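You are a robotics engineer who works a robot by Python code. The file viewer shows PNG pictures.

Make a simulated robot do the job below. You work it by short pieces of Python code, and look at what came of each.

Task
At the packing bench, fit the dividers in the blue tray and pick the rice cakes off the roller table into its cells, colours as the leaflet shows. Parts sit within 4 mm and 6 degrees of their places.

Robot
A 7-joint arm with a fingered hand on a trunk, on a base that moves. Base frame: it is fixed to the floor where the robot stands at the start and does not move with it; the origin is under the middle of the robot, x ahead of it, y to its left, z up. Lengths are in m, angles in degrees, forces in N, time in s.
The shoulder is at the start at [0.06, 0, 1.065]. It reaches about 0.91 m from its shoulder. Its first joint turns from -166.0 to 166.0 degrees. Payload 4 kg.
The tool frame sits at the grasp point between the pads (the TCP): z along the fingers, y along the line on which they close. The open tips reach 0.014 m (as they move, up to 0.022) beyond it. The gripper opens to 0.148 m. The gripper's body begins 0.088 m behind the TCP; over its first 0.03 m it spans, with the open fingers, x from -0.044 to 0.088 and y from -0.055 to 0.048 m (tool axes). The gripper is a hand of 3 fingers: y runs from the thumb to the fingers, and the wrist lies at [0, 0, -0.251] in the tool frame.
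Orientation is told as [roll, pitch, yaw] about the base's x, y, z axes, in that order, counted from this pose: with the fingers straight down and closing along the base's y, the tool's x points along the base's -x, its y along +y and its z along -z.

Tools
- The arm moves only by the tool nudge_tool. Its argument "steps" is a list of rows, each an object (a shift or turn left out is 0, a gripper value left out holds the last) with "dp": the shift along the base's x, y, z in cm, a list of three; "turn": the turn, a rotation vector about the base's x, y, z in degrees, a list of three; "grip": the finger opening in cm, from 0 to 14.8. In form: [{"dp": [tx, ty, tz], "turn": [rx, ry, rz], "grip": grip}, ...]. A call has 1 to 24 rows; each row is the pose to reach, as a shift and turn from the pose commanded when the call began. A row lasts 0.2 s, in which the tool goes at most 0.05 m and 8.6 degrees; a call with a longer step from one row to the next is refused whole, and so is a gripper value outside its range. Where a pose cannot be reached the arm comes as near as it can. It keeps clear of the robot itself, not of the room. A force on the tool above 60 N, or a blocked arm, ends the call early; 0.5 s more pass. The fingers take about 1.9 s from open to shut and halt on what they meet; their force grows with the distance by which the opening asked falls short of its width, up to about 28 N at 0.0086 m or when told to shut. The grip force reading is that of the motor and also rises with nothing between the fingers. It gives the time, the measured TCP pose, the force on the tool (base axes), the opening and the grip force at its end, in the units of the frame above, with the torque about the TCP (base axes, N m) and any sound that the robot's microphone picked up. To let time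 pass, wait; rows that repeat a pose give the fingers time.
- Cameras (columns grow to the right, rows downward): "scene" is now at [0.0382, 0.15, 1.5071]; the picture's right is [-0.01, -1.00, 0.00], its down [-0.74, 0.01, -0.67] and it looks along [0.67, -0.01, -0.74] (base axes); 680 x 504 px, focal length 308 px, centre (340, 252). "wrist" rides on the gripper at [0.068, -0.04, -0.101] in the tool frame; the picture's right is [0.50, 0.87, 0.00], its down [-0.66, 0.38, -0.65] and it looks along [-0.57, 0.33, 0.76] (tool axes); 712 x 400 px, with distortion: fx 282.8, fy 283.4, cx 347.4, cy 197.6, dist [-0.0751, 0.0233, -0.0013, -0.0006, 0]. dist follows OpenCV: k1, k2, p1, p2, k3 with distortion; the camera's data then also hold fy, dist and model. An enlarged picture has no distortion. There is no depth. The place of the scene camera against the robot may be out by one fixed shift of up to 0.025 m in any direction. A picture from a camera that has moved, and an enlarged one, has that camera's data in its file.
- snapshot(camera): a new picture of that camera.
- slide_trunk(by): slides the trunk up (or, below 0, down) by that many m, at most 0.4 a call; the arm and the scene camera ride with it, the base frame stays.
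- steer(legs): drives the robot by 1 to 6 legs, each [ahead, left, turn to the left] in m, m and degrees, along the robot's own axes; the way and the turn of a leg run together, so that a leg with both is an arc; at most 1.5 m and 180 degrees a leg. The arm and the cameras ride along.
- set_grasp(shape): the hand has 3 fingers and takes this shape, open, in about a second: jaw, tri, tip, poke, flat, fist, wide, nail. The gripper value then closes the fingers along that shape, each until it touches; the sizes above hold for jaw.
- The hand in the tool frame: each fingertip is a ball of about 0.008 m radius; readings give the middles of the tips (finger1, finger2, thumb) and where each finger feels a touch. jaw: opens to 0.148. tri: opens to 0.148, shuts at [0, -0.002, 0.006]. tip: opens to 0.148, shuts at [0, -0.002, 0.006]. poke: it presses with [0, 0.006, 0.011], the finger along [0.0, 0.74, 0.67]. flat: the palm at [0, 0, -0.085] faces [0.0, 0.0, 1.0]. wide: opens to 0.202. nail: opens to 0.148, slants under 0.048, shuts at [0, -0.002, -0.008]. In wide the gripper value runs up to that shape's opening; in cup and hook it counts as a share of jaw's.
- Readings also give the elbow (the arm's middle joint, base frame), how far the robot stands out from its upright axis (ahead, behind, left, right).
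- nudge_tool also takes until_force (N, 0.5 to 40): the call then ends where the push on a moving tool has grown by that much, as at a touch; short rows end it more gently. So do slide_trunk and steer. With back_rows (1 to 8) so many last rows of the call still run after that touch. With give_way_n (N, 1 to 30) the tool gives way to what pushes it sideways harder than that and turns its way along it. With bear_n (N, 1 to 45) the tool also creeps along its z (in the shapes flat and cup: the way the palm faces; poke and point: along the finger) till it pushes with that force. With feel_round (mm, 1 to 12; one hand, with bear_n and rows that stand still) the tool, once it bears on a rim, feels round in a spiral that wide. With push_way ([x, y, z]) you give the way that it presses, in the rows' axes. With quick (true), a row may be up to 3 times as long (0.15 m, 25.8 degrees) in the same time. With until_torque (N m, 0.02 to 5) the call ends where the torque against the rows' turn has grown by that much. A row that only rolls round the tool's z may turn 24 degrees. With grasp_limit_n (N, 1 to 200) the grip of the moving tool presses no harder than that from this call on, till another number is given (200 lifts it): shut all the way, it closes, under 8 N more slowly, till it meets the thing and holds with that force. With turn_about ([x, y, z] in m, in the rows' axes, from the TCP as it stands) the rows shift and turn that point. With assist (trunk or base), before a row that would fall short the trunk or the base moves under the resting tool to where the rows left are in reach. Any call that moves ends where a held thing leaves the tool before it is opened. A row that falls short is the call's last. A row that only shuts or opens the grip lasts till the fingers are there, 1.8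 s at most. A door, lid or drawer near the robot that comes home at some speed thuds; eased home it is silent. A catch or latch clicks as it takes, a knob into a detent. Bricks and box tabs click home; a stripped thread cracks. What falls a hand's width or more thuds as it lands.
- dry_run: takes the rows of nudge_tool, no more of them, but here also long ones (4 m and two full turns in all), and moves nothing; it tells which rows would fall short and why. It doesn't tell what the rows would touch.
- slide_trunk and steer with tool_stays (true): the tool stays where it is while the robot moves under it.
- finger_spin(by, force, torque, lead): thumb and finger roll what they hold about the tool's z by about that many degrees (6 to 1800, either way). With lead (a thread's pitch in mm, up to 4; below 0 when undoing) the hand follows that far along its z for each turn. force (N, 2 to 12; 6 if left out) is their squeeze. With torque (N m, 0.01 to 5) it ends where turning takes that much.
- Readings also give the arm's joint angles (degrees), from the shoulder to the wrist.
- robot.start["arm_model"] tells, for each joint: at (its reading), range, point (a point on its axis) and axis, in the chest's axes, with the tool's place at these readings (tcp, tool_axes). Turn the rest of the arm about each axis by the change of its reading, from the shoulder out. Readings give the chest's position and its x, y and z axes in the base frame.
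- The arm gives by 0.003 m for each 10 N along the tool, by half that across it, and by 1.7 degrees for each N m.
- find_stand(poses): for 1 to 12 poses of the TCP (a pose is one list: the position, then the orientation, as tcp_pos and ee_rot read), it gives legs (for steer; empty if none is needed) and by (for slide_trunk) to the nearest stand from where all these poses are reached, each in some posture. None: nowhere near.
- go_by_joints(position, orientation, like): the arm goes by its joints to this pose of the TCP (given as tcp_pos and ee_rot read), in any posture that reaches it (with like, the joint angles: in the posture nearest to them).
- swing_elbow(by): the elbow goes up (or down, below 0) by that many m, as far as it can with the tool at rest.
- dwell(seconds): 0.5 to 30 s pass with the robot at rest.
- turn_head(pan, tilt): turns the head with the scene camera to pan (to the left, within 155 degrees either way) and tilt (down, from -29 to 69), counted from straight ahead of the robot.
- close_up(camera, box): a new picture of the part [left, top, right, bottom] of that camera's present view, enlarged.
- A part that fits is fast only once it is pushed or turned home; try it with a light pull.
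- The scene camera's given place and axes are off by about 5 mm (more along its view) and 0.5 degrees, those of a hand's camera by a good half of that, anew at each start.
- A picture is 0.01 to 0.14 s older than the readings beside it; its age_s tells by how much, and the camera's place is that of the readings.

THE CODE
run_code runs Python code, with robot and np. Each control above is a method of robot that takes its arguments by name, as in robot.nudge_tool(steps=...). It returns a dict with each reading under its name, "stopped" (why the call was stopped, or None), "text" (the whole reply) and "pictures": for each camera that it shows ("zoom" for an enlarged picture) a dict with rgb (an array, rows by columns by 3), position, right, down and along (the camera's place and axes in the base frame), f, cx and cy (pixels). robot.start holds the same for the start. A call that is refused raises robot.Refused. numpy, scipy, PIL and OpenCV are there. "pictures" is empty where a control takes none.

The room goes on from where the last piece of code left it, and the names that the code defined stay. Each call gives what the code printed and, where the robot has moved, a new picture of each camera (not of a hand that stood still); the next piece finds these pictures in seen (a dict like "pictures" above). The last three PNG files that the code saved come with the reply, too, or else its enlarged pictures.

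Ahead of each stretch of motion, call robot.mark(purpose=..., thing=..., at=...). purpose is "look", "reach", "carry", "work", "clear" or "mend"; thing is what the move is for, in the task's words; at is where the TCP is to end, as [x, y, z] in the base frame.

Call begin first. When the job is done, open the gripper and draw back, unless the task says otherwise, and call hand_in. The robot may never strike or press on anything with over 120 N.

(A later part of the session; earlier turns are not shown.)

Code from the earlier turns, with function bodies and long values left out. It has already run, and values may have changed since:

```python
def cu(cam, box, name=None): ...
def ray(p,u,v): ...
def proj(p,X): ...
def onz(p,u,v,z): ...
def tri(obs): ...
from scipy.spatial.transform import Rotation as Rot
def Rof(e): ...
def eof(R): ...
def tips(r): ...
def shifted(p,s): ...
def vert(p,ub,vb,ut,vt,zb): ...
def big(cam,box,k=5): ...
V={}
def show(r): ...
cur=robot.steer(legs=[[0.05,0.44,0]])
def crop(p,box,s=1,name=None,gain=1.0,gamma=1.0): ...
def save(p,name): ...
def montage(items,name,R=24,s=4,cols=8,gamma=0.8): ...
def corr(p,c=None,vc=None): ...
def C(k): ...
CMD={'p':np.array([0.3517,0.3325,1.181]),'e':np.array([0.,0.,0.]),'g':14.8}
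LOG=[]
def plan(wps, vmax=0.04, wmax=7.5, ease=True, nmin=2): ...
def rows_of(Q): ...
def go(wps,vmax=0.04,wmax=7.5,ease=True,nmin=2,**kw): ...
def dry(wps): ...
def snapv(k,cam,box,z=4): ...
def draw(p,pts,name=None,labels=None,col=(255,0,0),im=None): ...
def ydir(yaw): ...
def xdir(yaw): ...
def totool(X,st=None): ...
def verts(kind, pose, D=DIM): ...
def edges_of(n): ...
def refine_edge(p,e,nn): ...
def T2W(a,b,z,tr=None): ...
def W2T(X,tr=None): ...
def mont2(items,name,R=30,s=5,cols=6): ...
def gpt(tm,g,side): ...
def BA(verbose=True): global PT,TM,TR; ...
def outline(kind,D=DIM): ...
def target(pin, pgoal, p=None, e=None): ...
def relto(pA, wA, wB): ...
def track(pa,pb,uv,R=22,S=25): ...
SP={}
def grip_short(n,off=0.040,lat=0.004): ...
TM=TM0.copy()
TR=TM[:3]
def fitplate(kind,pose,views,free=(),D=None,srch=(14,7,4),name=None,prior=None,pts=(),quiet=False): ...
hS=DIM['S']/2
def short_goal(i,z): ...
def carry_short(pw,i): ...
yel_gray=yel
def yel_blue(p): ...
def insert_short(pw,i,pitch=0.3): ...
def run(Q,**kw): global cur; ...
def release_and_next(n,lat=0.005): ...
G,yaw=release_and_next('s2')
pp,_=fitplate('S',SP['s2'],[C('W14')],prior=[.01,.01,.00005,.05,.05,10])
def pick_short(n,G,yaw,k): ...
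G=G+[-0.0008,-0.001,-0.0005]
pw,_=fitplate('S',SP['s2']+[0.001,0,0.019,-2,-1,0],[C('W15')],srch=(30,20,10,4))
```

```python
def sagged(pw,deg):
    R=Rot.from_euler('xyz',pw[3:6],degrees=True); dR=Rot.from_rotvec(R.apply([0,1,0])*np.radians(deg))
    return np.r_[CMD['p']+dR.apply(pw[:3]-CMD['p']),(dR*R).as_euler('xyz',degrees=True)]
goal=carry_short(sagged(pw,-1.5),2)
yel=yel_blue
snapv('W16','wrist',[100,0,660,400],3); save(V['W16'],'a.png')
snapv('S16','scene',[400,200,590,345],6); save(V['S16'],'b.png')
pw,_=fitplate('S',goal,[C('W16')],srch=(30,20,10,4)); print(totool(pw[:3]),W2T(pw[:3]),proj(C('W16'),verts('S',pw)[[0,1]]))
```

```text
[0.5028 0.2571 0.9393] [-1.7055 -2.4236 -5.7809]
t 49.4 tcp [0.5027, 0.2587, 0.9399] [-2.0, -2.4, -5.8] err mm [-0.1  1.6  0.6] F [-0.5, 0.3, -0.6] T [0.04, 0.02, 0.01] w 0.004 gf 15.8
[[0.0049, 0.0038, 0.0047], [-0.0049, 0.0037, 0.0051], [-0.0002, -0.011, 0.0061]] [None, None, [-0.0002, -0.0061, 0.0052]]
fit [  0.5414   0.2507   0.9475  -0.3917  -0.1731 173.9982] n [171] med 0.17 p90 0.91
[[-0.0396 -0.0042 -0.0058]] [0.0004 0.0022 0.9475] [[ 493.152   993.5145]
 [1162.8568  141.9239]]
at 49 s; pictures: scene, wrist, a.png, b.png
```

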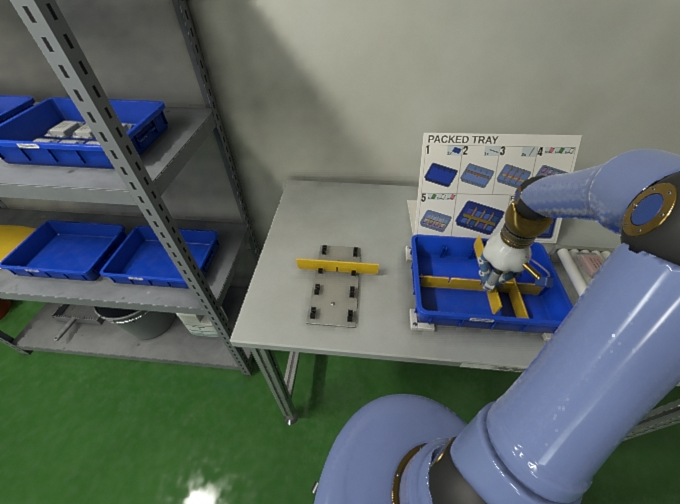

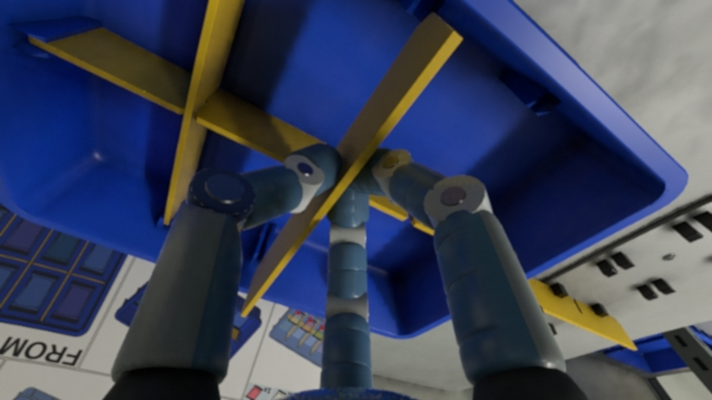

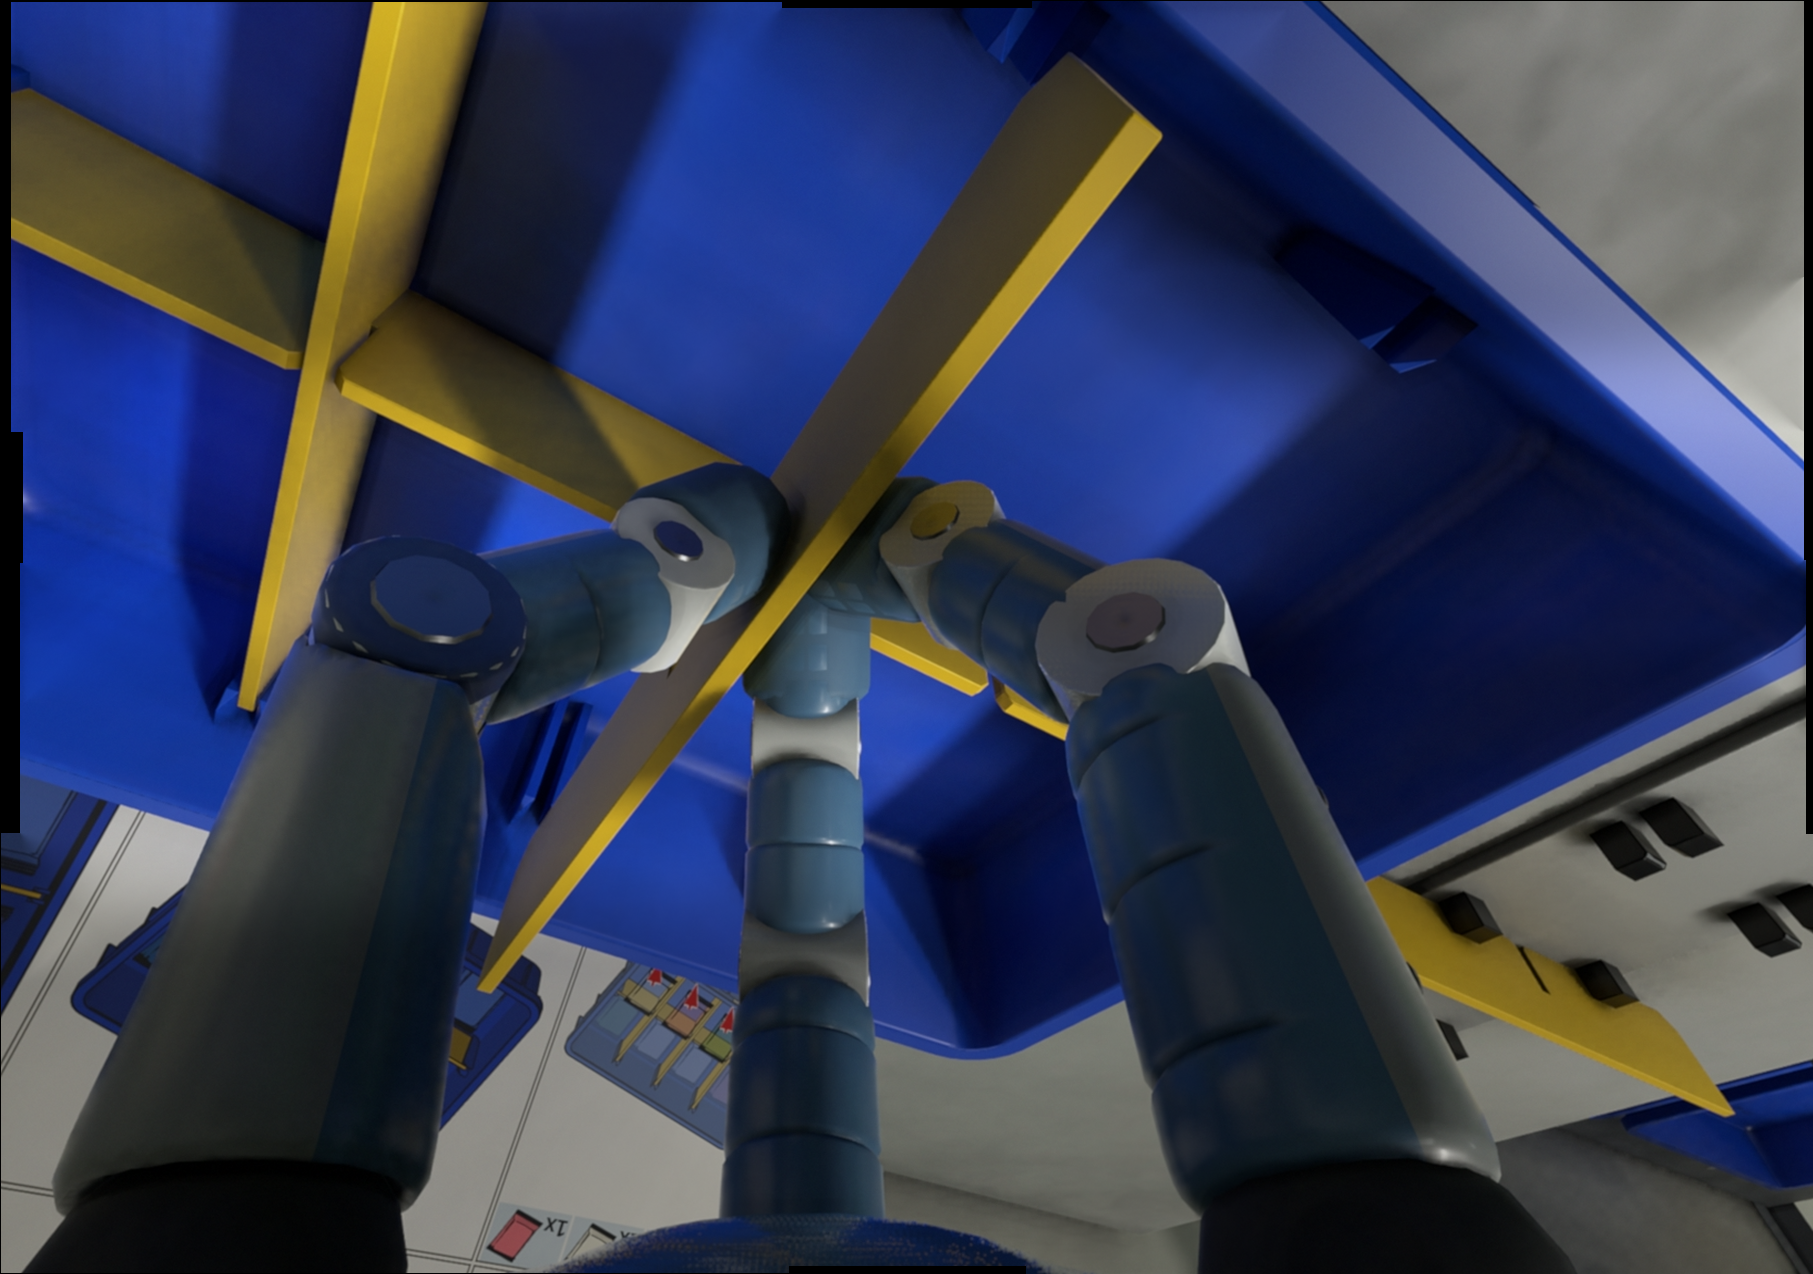

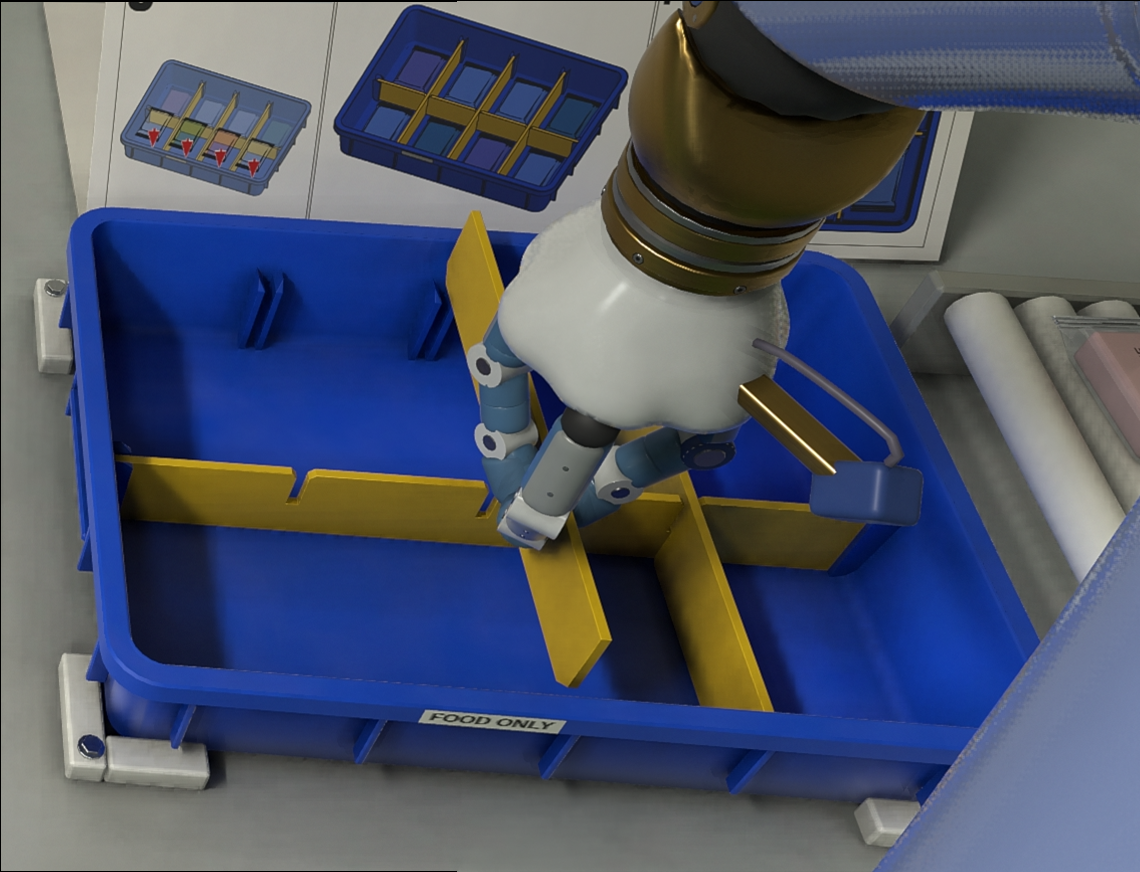

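```python
print(proj(C('W16'),np.array([gpt(TM,'N1',1),gpt(TM,'N1',-1),gpt(TM,'F3',-1)])))
pq=pw.copy(); pq[1]-=0.0007
insert_short(pq,2)
snapv('W17','wrist',[100,0,660,400],3); save(V['W17'],'a.png')
snapv('S17','scene',[400,200,590,345],6); save(V['S17'],'b.png')
```

```text
[[1471.0086  325.5902]
 [1428.2171  289.9084]
 [ 212.5456  726.315 ]]
corr [-1.0413 -1.3367 -3.812 ] [-0.394  -0.4715 -0.1237]
STOPPED stopped in row 12: the force on the tool changed by as much as was asked; the commanded pose now lies on the row's line, as far along as the tool got
t 52.8 tcp [0.5005, 0.2553, 0.8877] [-1.9, -2.9, -5.9] err mm [-1.2 -0.4  0. ] F [-0.4, 0.4, 1.2] T [-0.02, 0.02, -0.03] w 0.0046 gf 16.4
[[0.0049, 0.0038, 0.0047], [-0.0049, 0.0037, 0.0051], [0.0002, -0.0105, 0.005]] [None, None, [-0.0004, -0.0058, 0.0049]]
at 53 s; pictures: scene, wrist, a.png, b.png
```

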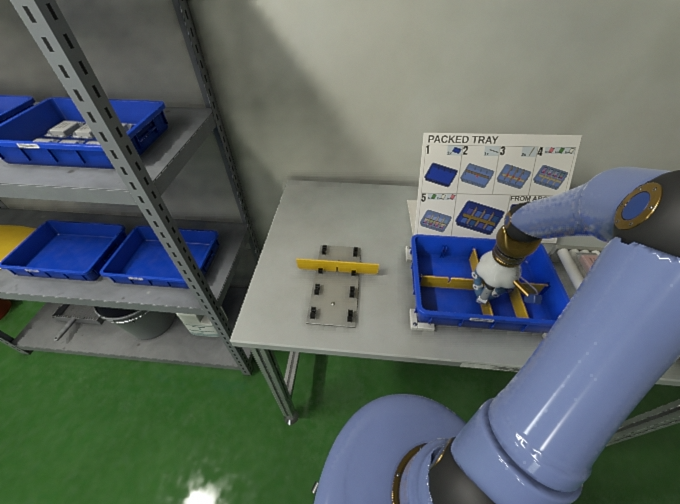

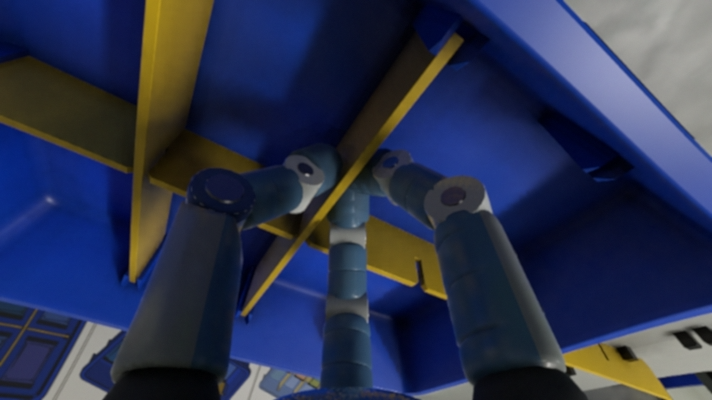

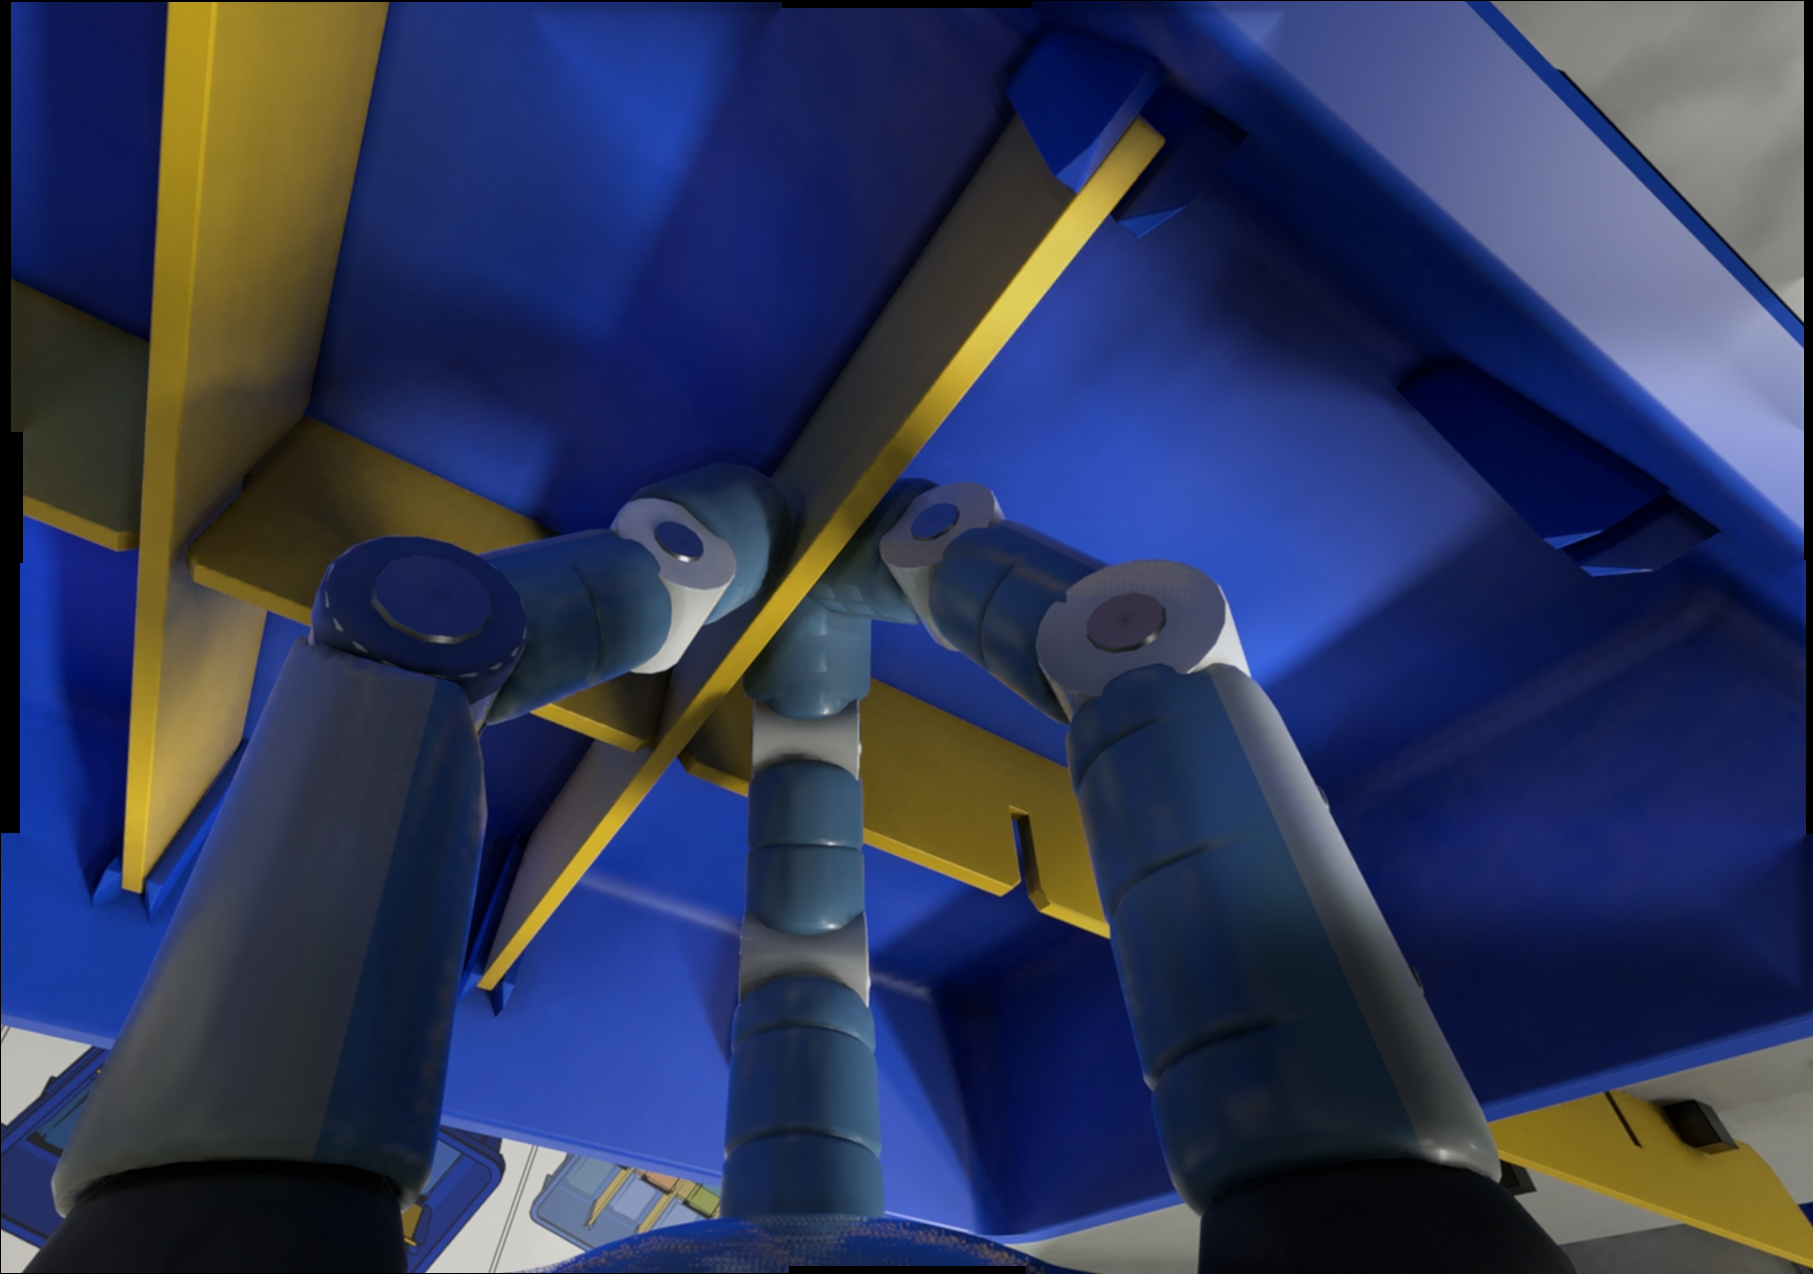

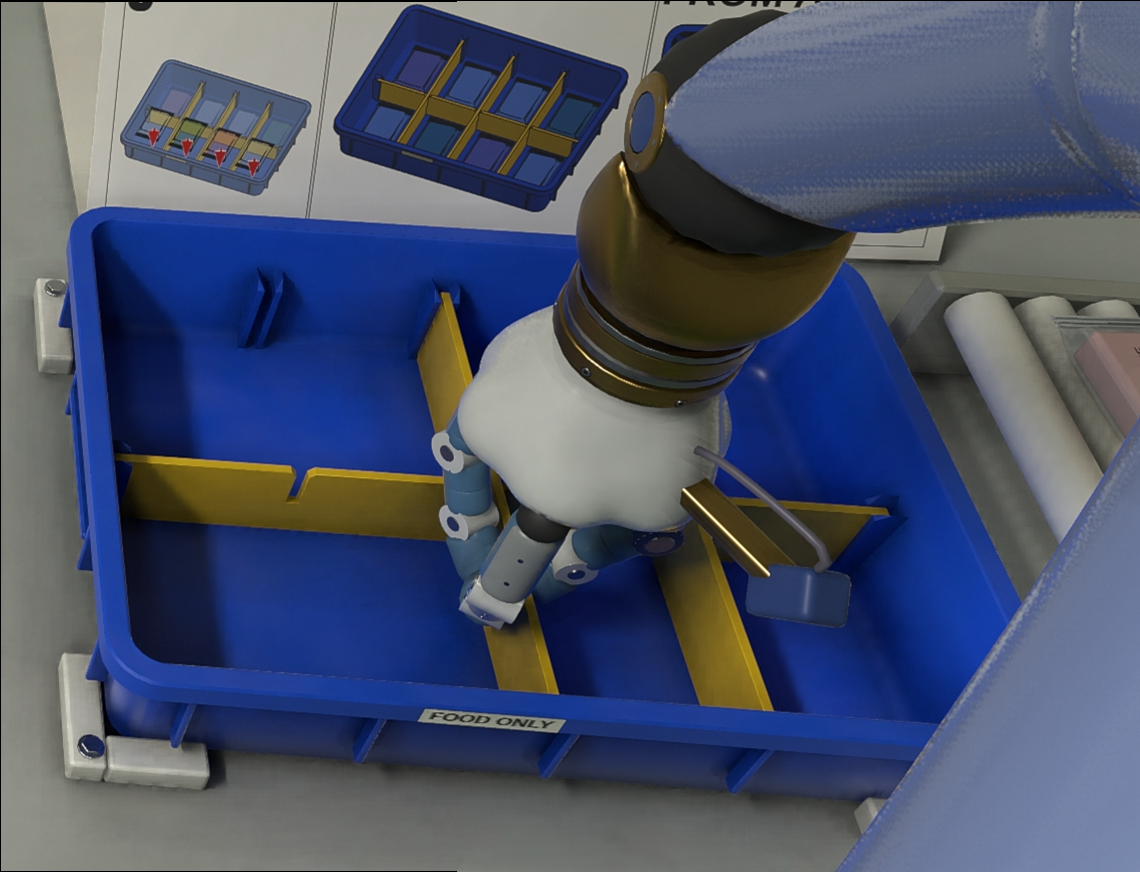

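```python
p0=CMD['p'].copy(); e0=CMD['e'].copy()
robot.mark(purpose='clear',thing='short divider',at=(p0+[0,0,0.06]).tolist())
run([np.r_[p0,e0,2.0]])
G,yaw=grip_short('s1',lat=0.004); G[2]=0.890; e1=np.array([0,0,yaw])
wp=[(p0+[0,0,0.03],e0,2.0),(p0+[0.008,0.04,0.075],e0*0.9+e1*0.1,2.5),([G[0]-0.005,G[1]-0.05,0.962],e1,3.3),([G[0],G[1],0.925],e1,3.3)]
robot.mark(purpose='reach',thing='short divider',at=G.tolist())
Q=plan(wp); Q=np.vstack([Q]+[np.r_[G[0],G[1],z,e1,3.3] for z in (0.916,0.905,0.895,0.890)]); print(len(Q))
run(Q); print(totool(SP['s1'][:3]))
run([np.r_[G,0,0,yaw,0.0]],grasp_limit_n=16); print(cur['fingertips'],cur.get('touch'))
robot.mark(purpose='carry',thing='short divider',at=[0.51,0.335,0.89])
go([(G+[0,0,0.022],yaw,0)],vmax=0.008,ease=False); print(cur['fingertips'],cur.get('touch'))
yel=yel_gray
snapv('W18','wrist',[100,0,660,400],3); save(V['W18'],'a.png')
pw,_=fitplate('S',SP['s1']+[0.0,0,0.021,-2,-1,0],[C('W18')],srch=(30,20,10,4)); print(totool(pw[:3]),proj(C('W18'),verts('S',pw)[[0,1]]))
```

```text
t 54.2 tcp [0.5006, 0.2552, 0.8875] [-1.8, -3.1, -5.8] err mm [-1.1 -0.5 -0.2] F [0.2, 0.5, 0.1] T [-0.01, -0.01, -0.02] w 0.0189 gf 0.1
22
t 59.1 tcp [0.6153, 0.6512, 0.8898] [0.1, -0.3, -95.9] err mm [ 0.1 -1.3 -0.2] F [0.2, 0.8, 0.3] T [0.04, 0.02, 0.02] w 0.0307 gf 0.0
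[[-0.0387 -0.0044 -0.0077]]
t 60.5 tcp [0.6151, 0.6513, 0.8898] [0.1, -0.3, -95.9] err mm [-0.1 -1.2 -0.2] F [-0.6, 0.0, -0.6] T [-0.02, 0.03, -0.03] w 0.0032 gf 15.3
[[0.0051, 0.0047, 0.0044], [-0.0064, 0.0045, 0.0046], [0.0, -0.0096, 0.006]] [[0.003, 0.0011, 0.0048], [-0.0035, 0.0026, 0.0057], [-0.0002, -0.0052, 0.0057]]
t 61.6 tcp [0.6149, 0.6501, 0.912] [0.1, -0.2, -95.9] err mm [-0.3 -2.4  0. ] F [0.6, -0.7, -0.4] T [0.02, 0.01, 0.01] w 0.0027 gf 15.7
[[0.0039, 0.0049, 0.0054], [-0.0064, 0.0045, 0.0046], [0.0, -0.0096, 0.006]] [[0.0026, 0.0015, 0.0048], [-0.0039, 0.0016, 0.0052], [-0.0001, -0.0054, 0.0066]]
fit [ 0.6071  0.6122  0.9206 -2.5284 -1.0139 83.3709] n [201] med 0.16 p90 0.42
[[-0.0386 -0.0038 -0.0085]] [[ 486.3055 1005.9857]
 [1168.4317  150.4695]]
at 62 s; pictures: scene, wrist, a.png
```

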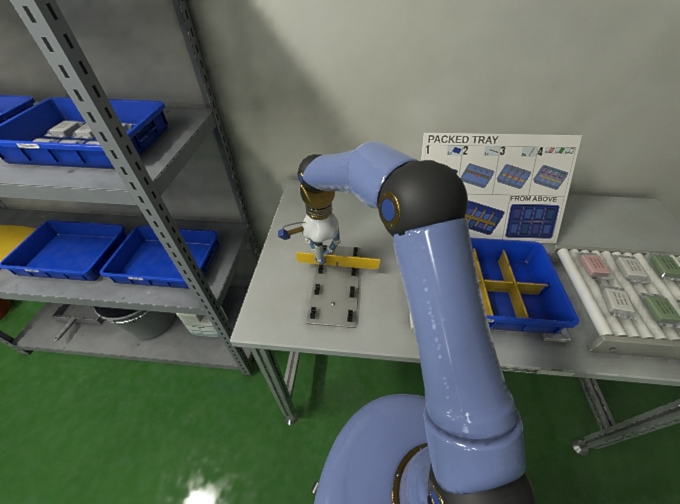

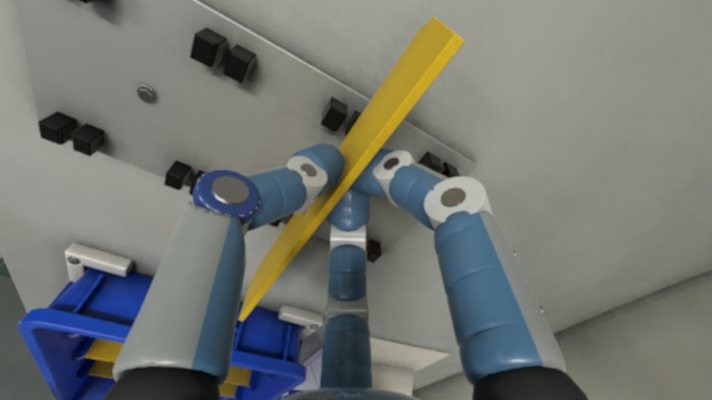

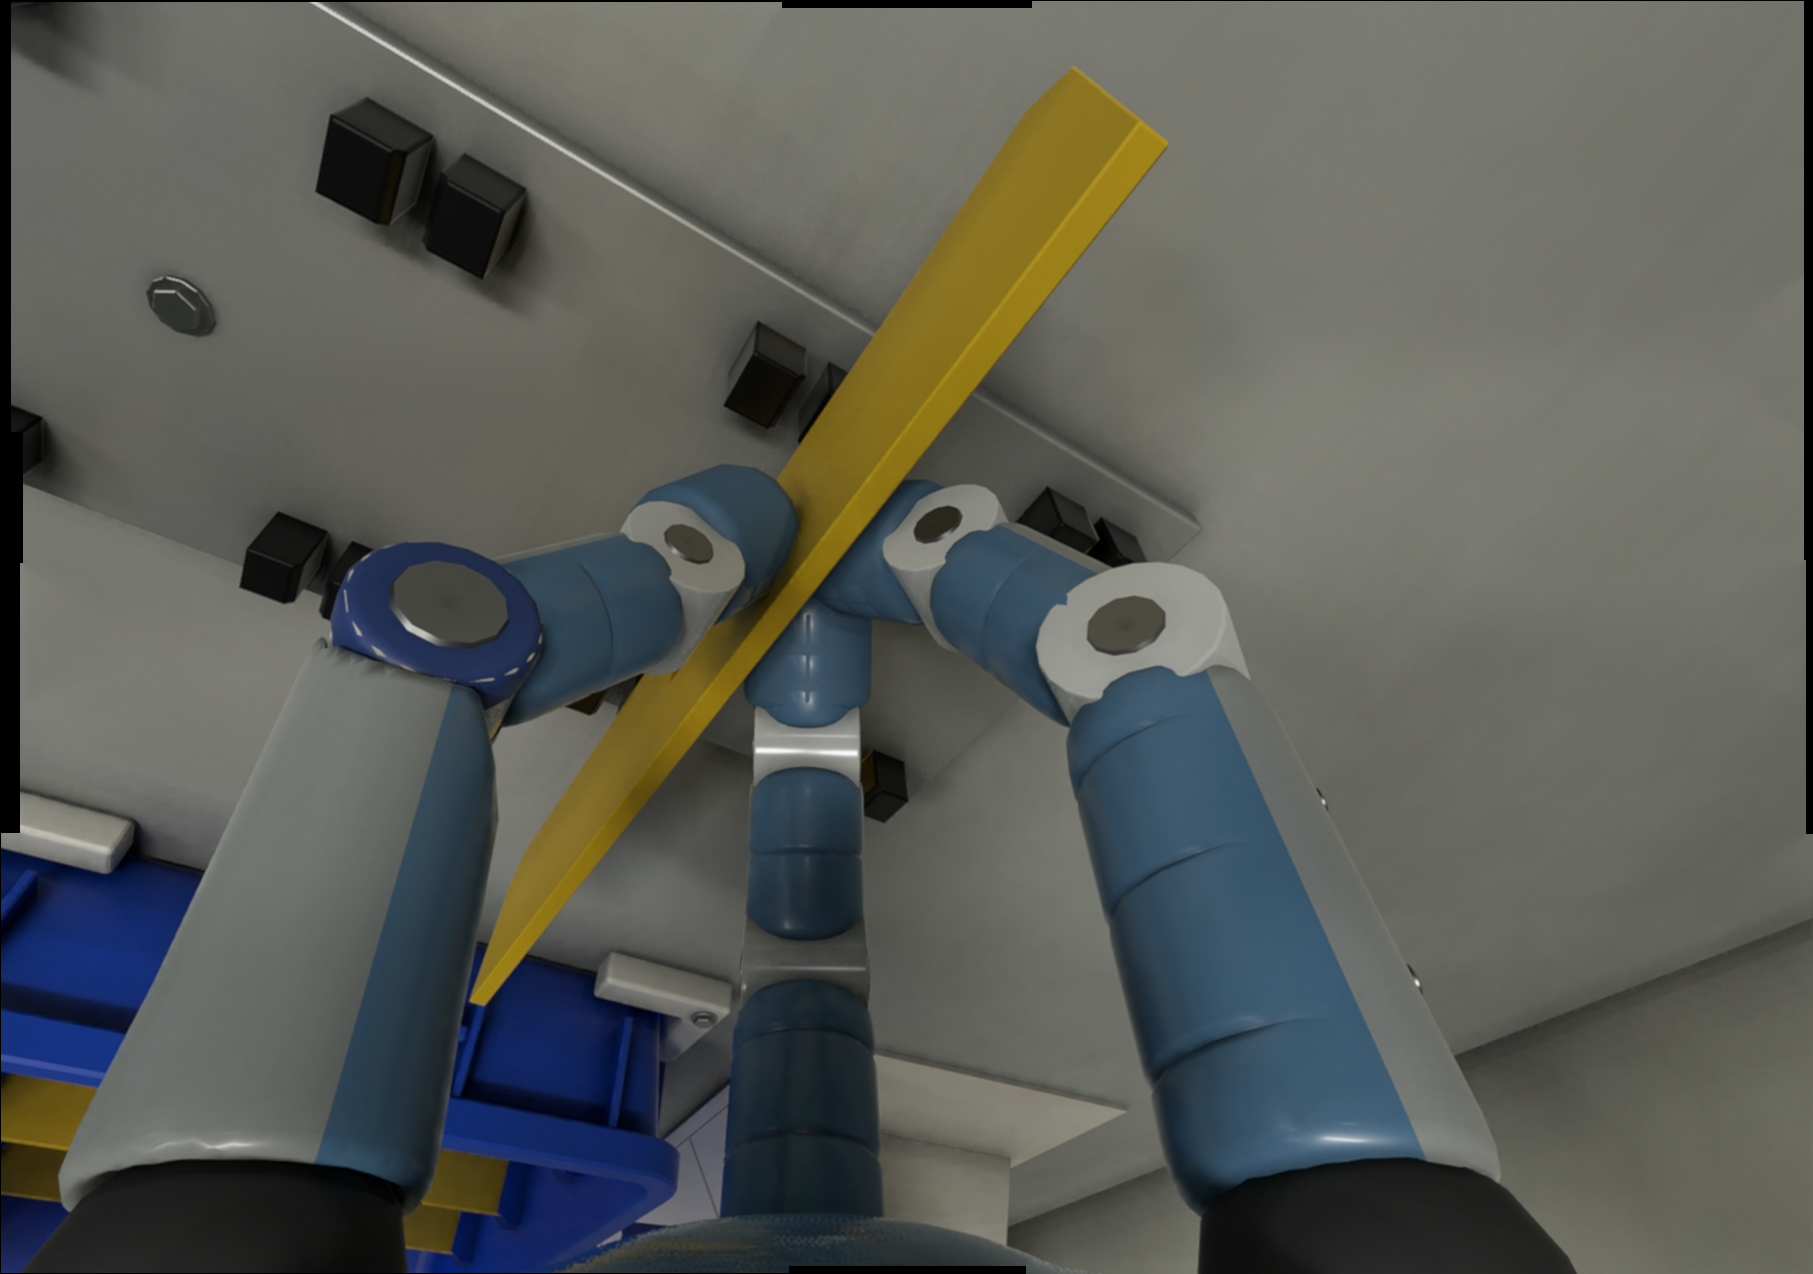

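```python
pq=pw.copy(); pq[:2]-=(np.array(cur['tcp_pos'])-CMD['p'])[:2]*0.7
goal=carry_short(sagged(pq,-1.5),1)
yel=yel_blue
snapv('W19','wrist',[100,0,660,400],3); save(V['W19'],'a.png')
snapv('S19','scene',[400,200,590,345],6); save(V['S19'],'b.png')
pw,_=fitplate('S',goal,[C('W19')],srch=(30,20,10,4)); print(totool(pw[:3]),W2T(pw[:3]),proj(C('W19'),verts('S',pw)[[0,1]]))
for uv,z in [((260,285),0.892),((490,720),0.916),((100,680),0.92),((90,747),0.866),((55,289),0.866),((560,725),0.916),((90,222),0.92)]:
    q,s=track(V['S12'],V['S19'],uv); print(uv,round(s,2),(onz(C('S19'),*q,z)-onz(C('S12'),*uv,z))*1000)
pL,_=fitplate('L',np.r_[TR[0],TR[1],0.896,0,0,90+TR[2]],[C('W19')],srch=(12,8,4),prior=[.01,.01,.00005,.05,.02,.3]); print(W2T(pL[:3]))
pS,_=fitplate('S',short_goal(2,0.896),[C('W19')],srch=(12,8,4),prior=[.01,.01,.00005,.05,.02,10]); print(W2T(pS[:3]))
```

```text
[0.5106 0.3344 0.9386] [-2.5512 -2.4913 -5.6118]
t 65.9 tcp [0.5096, 0.3348, 0.9402] [-2.5, -2.6, -5.8] err mm [-1.   0.4  1.6] F [-0.7, 0.7, 0.0] T [-0.03, 0.01, -0.01] w 0.003 gf 16.2
[[0.005, 0.0038, 0.0056], [-0.0064, 0.0027, 0.0048], [0.0, -0.0096, 0.006]] [[0.0045, -0.0005, 0.0061], [-0.0051, -0.0001, 0.0059], [-0.0006, -0.0059, 0.006]]
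fit [  0.5495   0.3258   0.954   -0.3806  -0.0317 173.1601] n [134] med 0.22 p90 1.21
[[-0.0412 -0.0054 -0.0117]] [0.0004 0.0777 0.954 ] [[ 469.5924 1008.9175]
 [1168.8036  157.0006]]
(260, 285) 0.53 [-1.4288 11.1274  0.    ]
(490, 720) 0.99 [0.3522 0.0739 0.    ]
(100, 680) 0.99 [0.3303 0.047  0.    ]
(90, 747) 0.98 [0.1161 0.0152 0.    ]
(55, 289) 0.98 [0.0205 0.0561 0.    ]
(560, 725) 0.99 [0.3427 0.0929 0.    ]
(90, 222) 1.0 [0.2701 0.0032 0.    ]
fit [ 0.5417  0.2488  0.896   0.14   -0.0017 83.8269] n [111] med 0.3 p90 0.78
[0.001  0.0003 0.896 ]
fit [  0.5422   0.248    0.896   -0.0131  -0.0005 173.7534] n [116] med 0.27 p90 4.28
[ 0.0015 -0.0005  0.896 ]
at 66 s; pictures: scene, wrist, a.png, b.png
```

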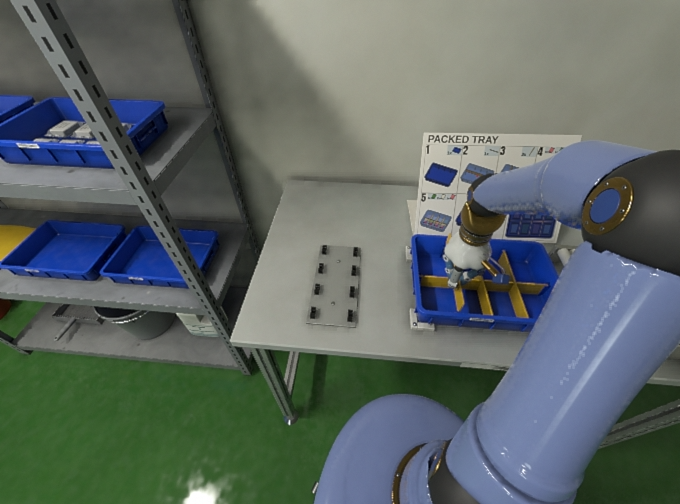

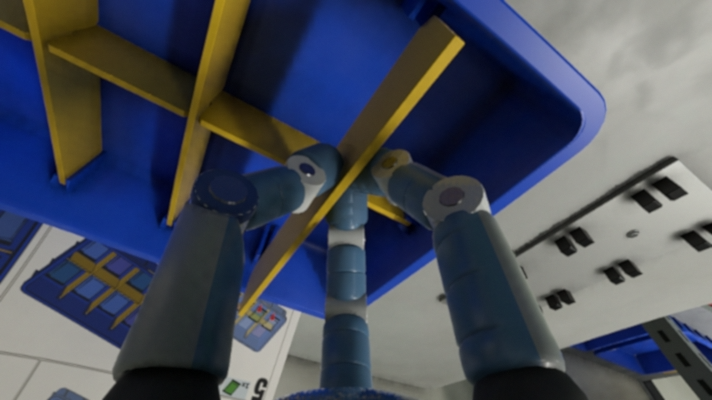

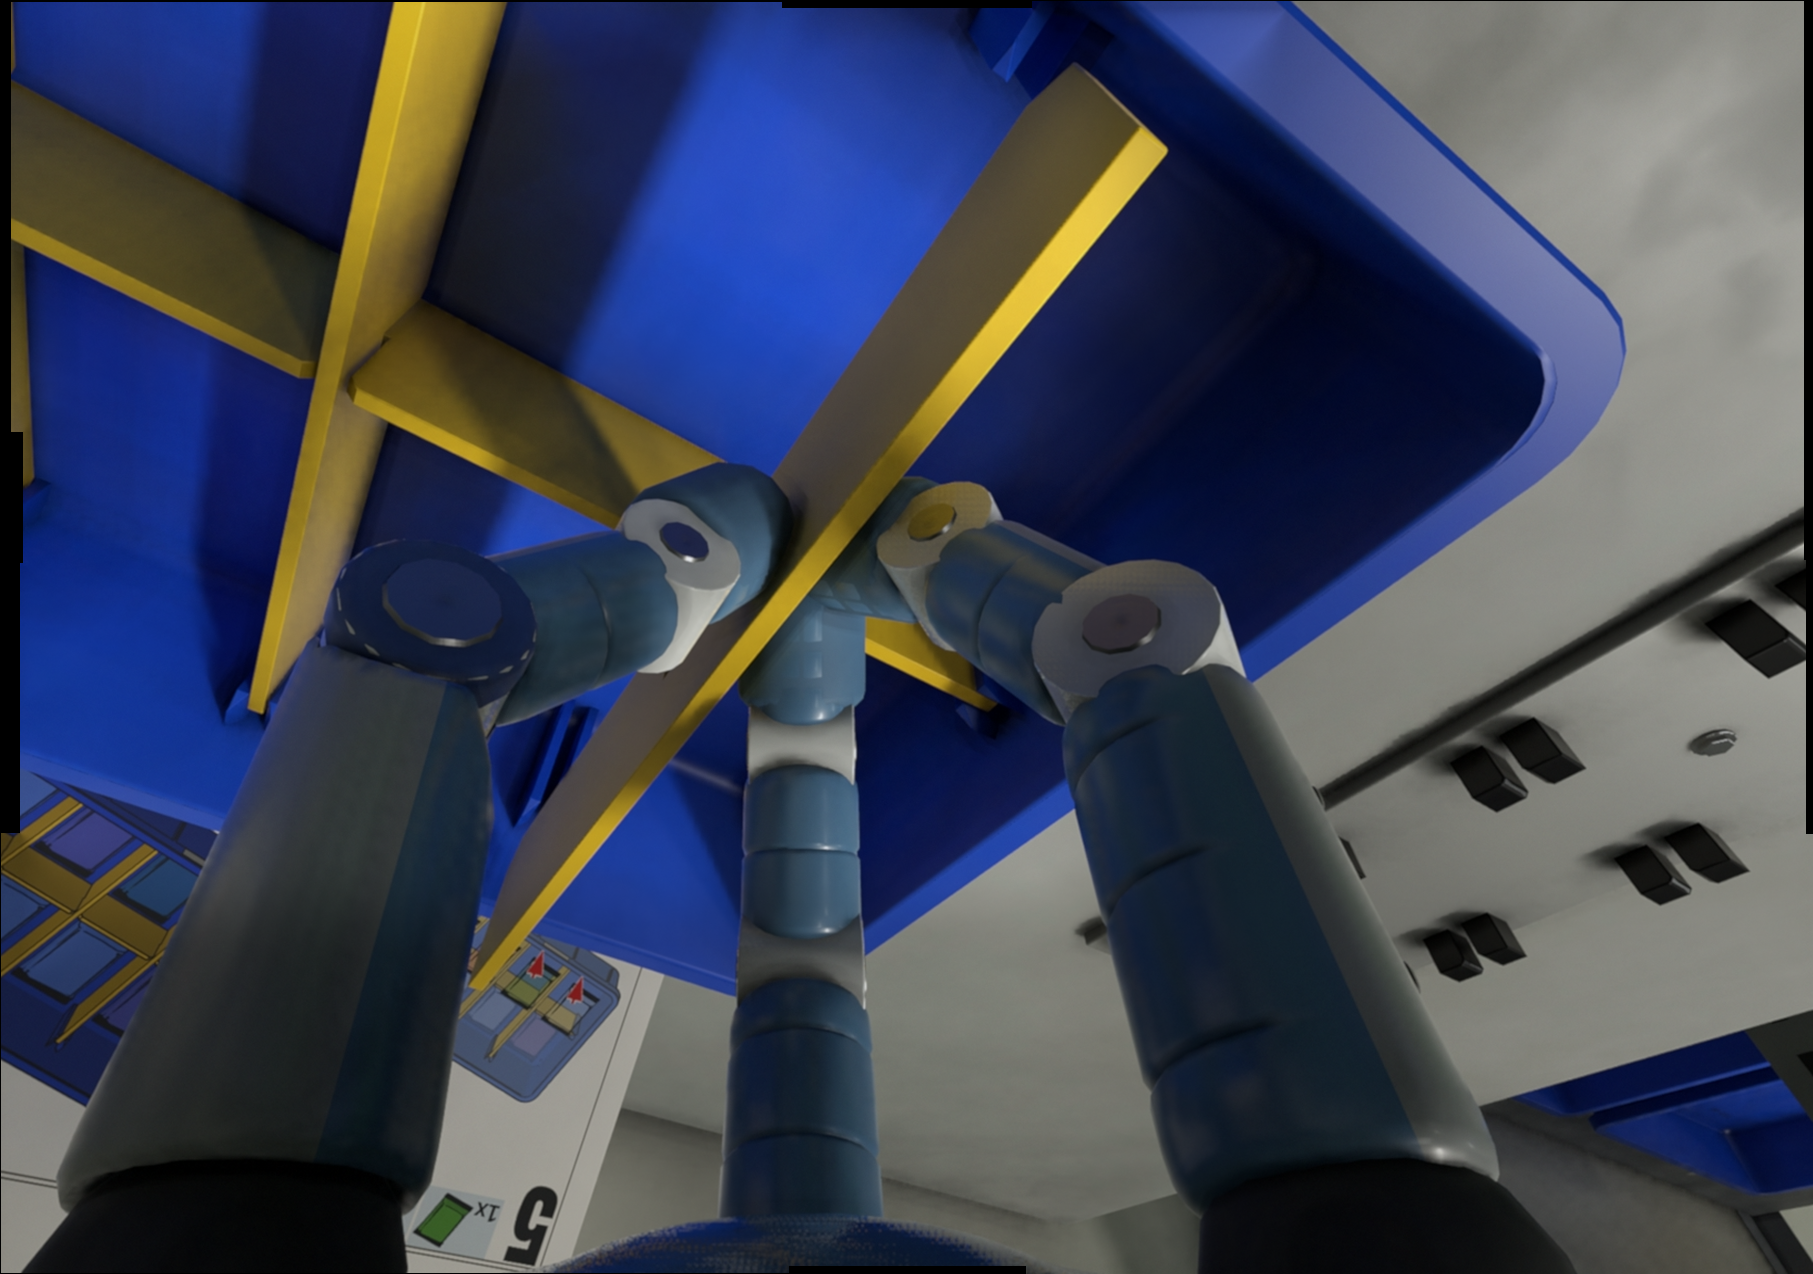

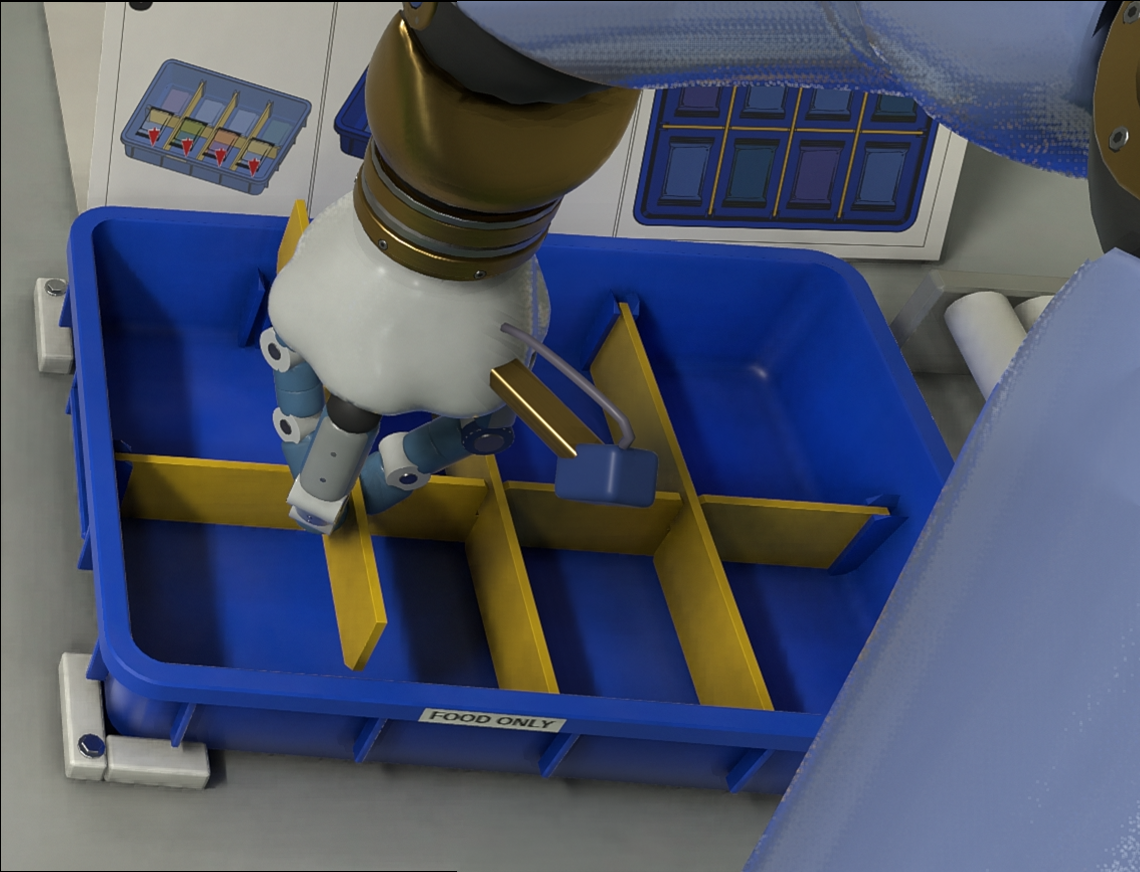

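```python
pts=[(0,[hS,0,0],(1154,138)),(0,[-hS,0,0],(476,989))]
montage([('n',V['W19'],1154,138),('f',V['W19'],476,989),('n',V['S19'],381,624),('f',V['S19'],300,200)],'a.png',cols=4,R=30,s=5)
pw,_=fitplate('S',goal+[0,0,0.001,0,0,0],[C('W19')],srch=(20,8,3),pts=pts); print(totool(pw[:3]),W2T(pw[:3]),proj(C('W19'),verts('S',pw)[[0,1]]))
pb,_=fitplate('S',pw,[C('W19'),C('S19')],srch=(8,3),pts=pts+[(1,[hS,0,0],(381,624)),(1,[-hS,0,0],(300,200))]); print(totool(pb[:3]),W2T(pb[:3]))
```

```text
fit [  0.5499   0.3277   0.9492   0.6923  -0.2633 173.2624] n [137] med 0.32 p90 0.9
[[-0.0412 -0.0033 -0.007 ]] [0.0006 0.0796 0.9492] [[ 485.0089  990.4132]
 [1168.325   157.5625]]
fit [  0.5499   0.328    0.9485   0.8775   0.0569 173.1613] n [145, 93] med 0.44 p90 2.35
[[-0.0411 -0.003  -0.0063]] [0.0006 0.0799 0.9485]
at 66 s; pictures: a.png
```

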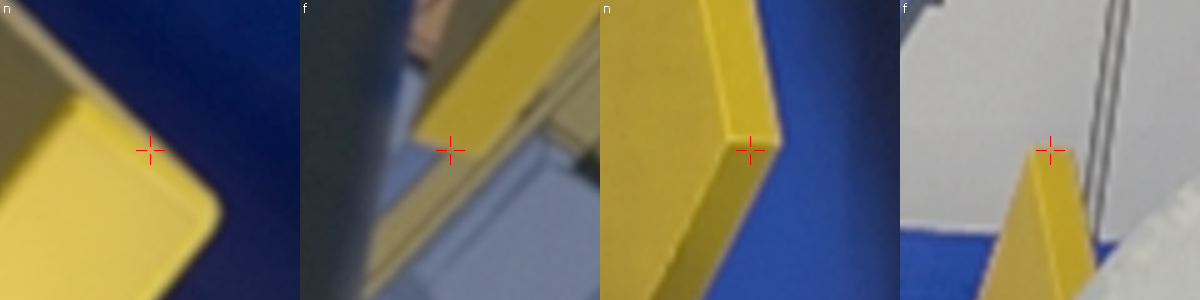

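```python
pq=pw.copy(); pq[:3]=T2W(0.0006-0.0012,0.0796+0.0003,pw[2]); pq[3]=0.4
insert_short(pq,1)
snapv('W20','wrist',[100,0,660,400],3); save(V['W20'],'a.png')
snapv('S20','scene',[400,200,590,345],6); save(V['S20'],'b.png')
```

```text
corr [ 0.0701 -1.0817 -5.5666] [ 0.3894 -0.571   0.5756]
STOPPED stopped in row 6: the force on the tool changed by as much as was asked; the commanded pose now lies on the row's line, as far along as the tool got
t 67.7 tcp [0.5126, 0.3333, 0.9231] [-2.0, -3.2, -4.9] err mm [ 1.9 -0.1  0.1] F [2.3, -0.1, 0.8] T [-0.03, 0.02, 0.04] w 0.0028 gf 16.1
[[0.0054, 0.0033, 0.0055], [-0.0064, 0.0027, 0.0048], [0.0, -0.0096, 0.006]] [[0.0035, 0.0002, 0.006], [-0.0054, -0.0002, 0.006], [0.0, -0.0059, 0.0063]]
at 68 s; pictures: scene, wrist, a.png, b.png
```

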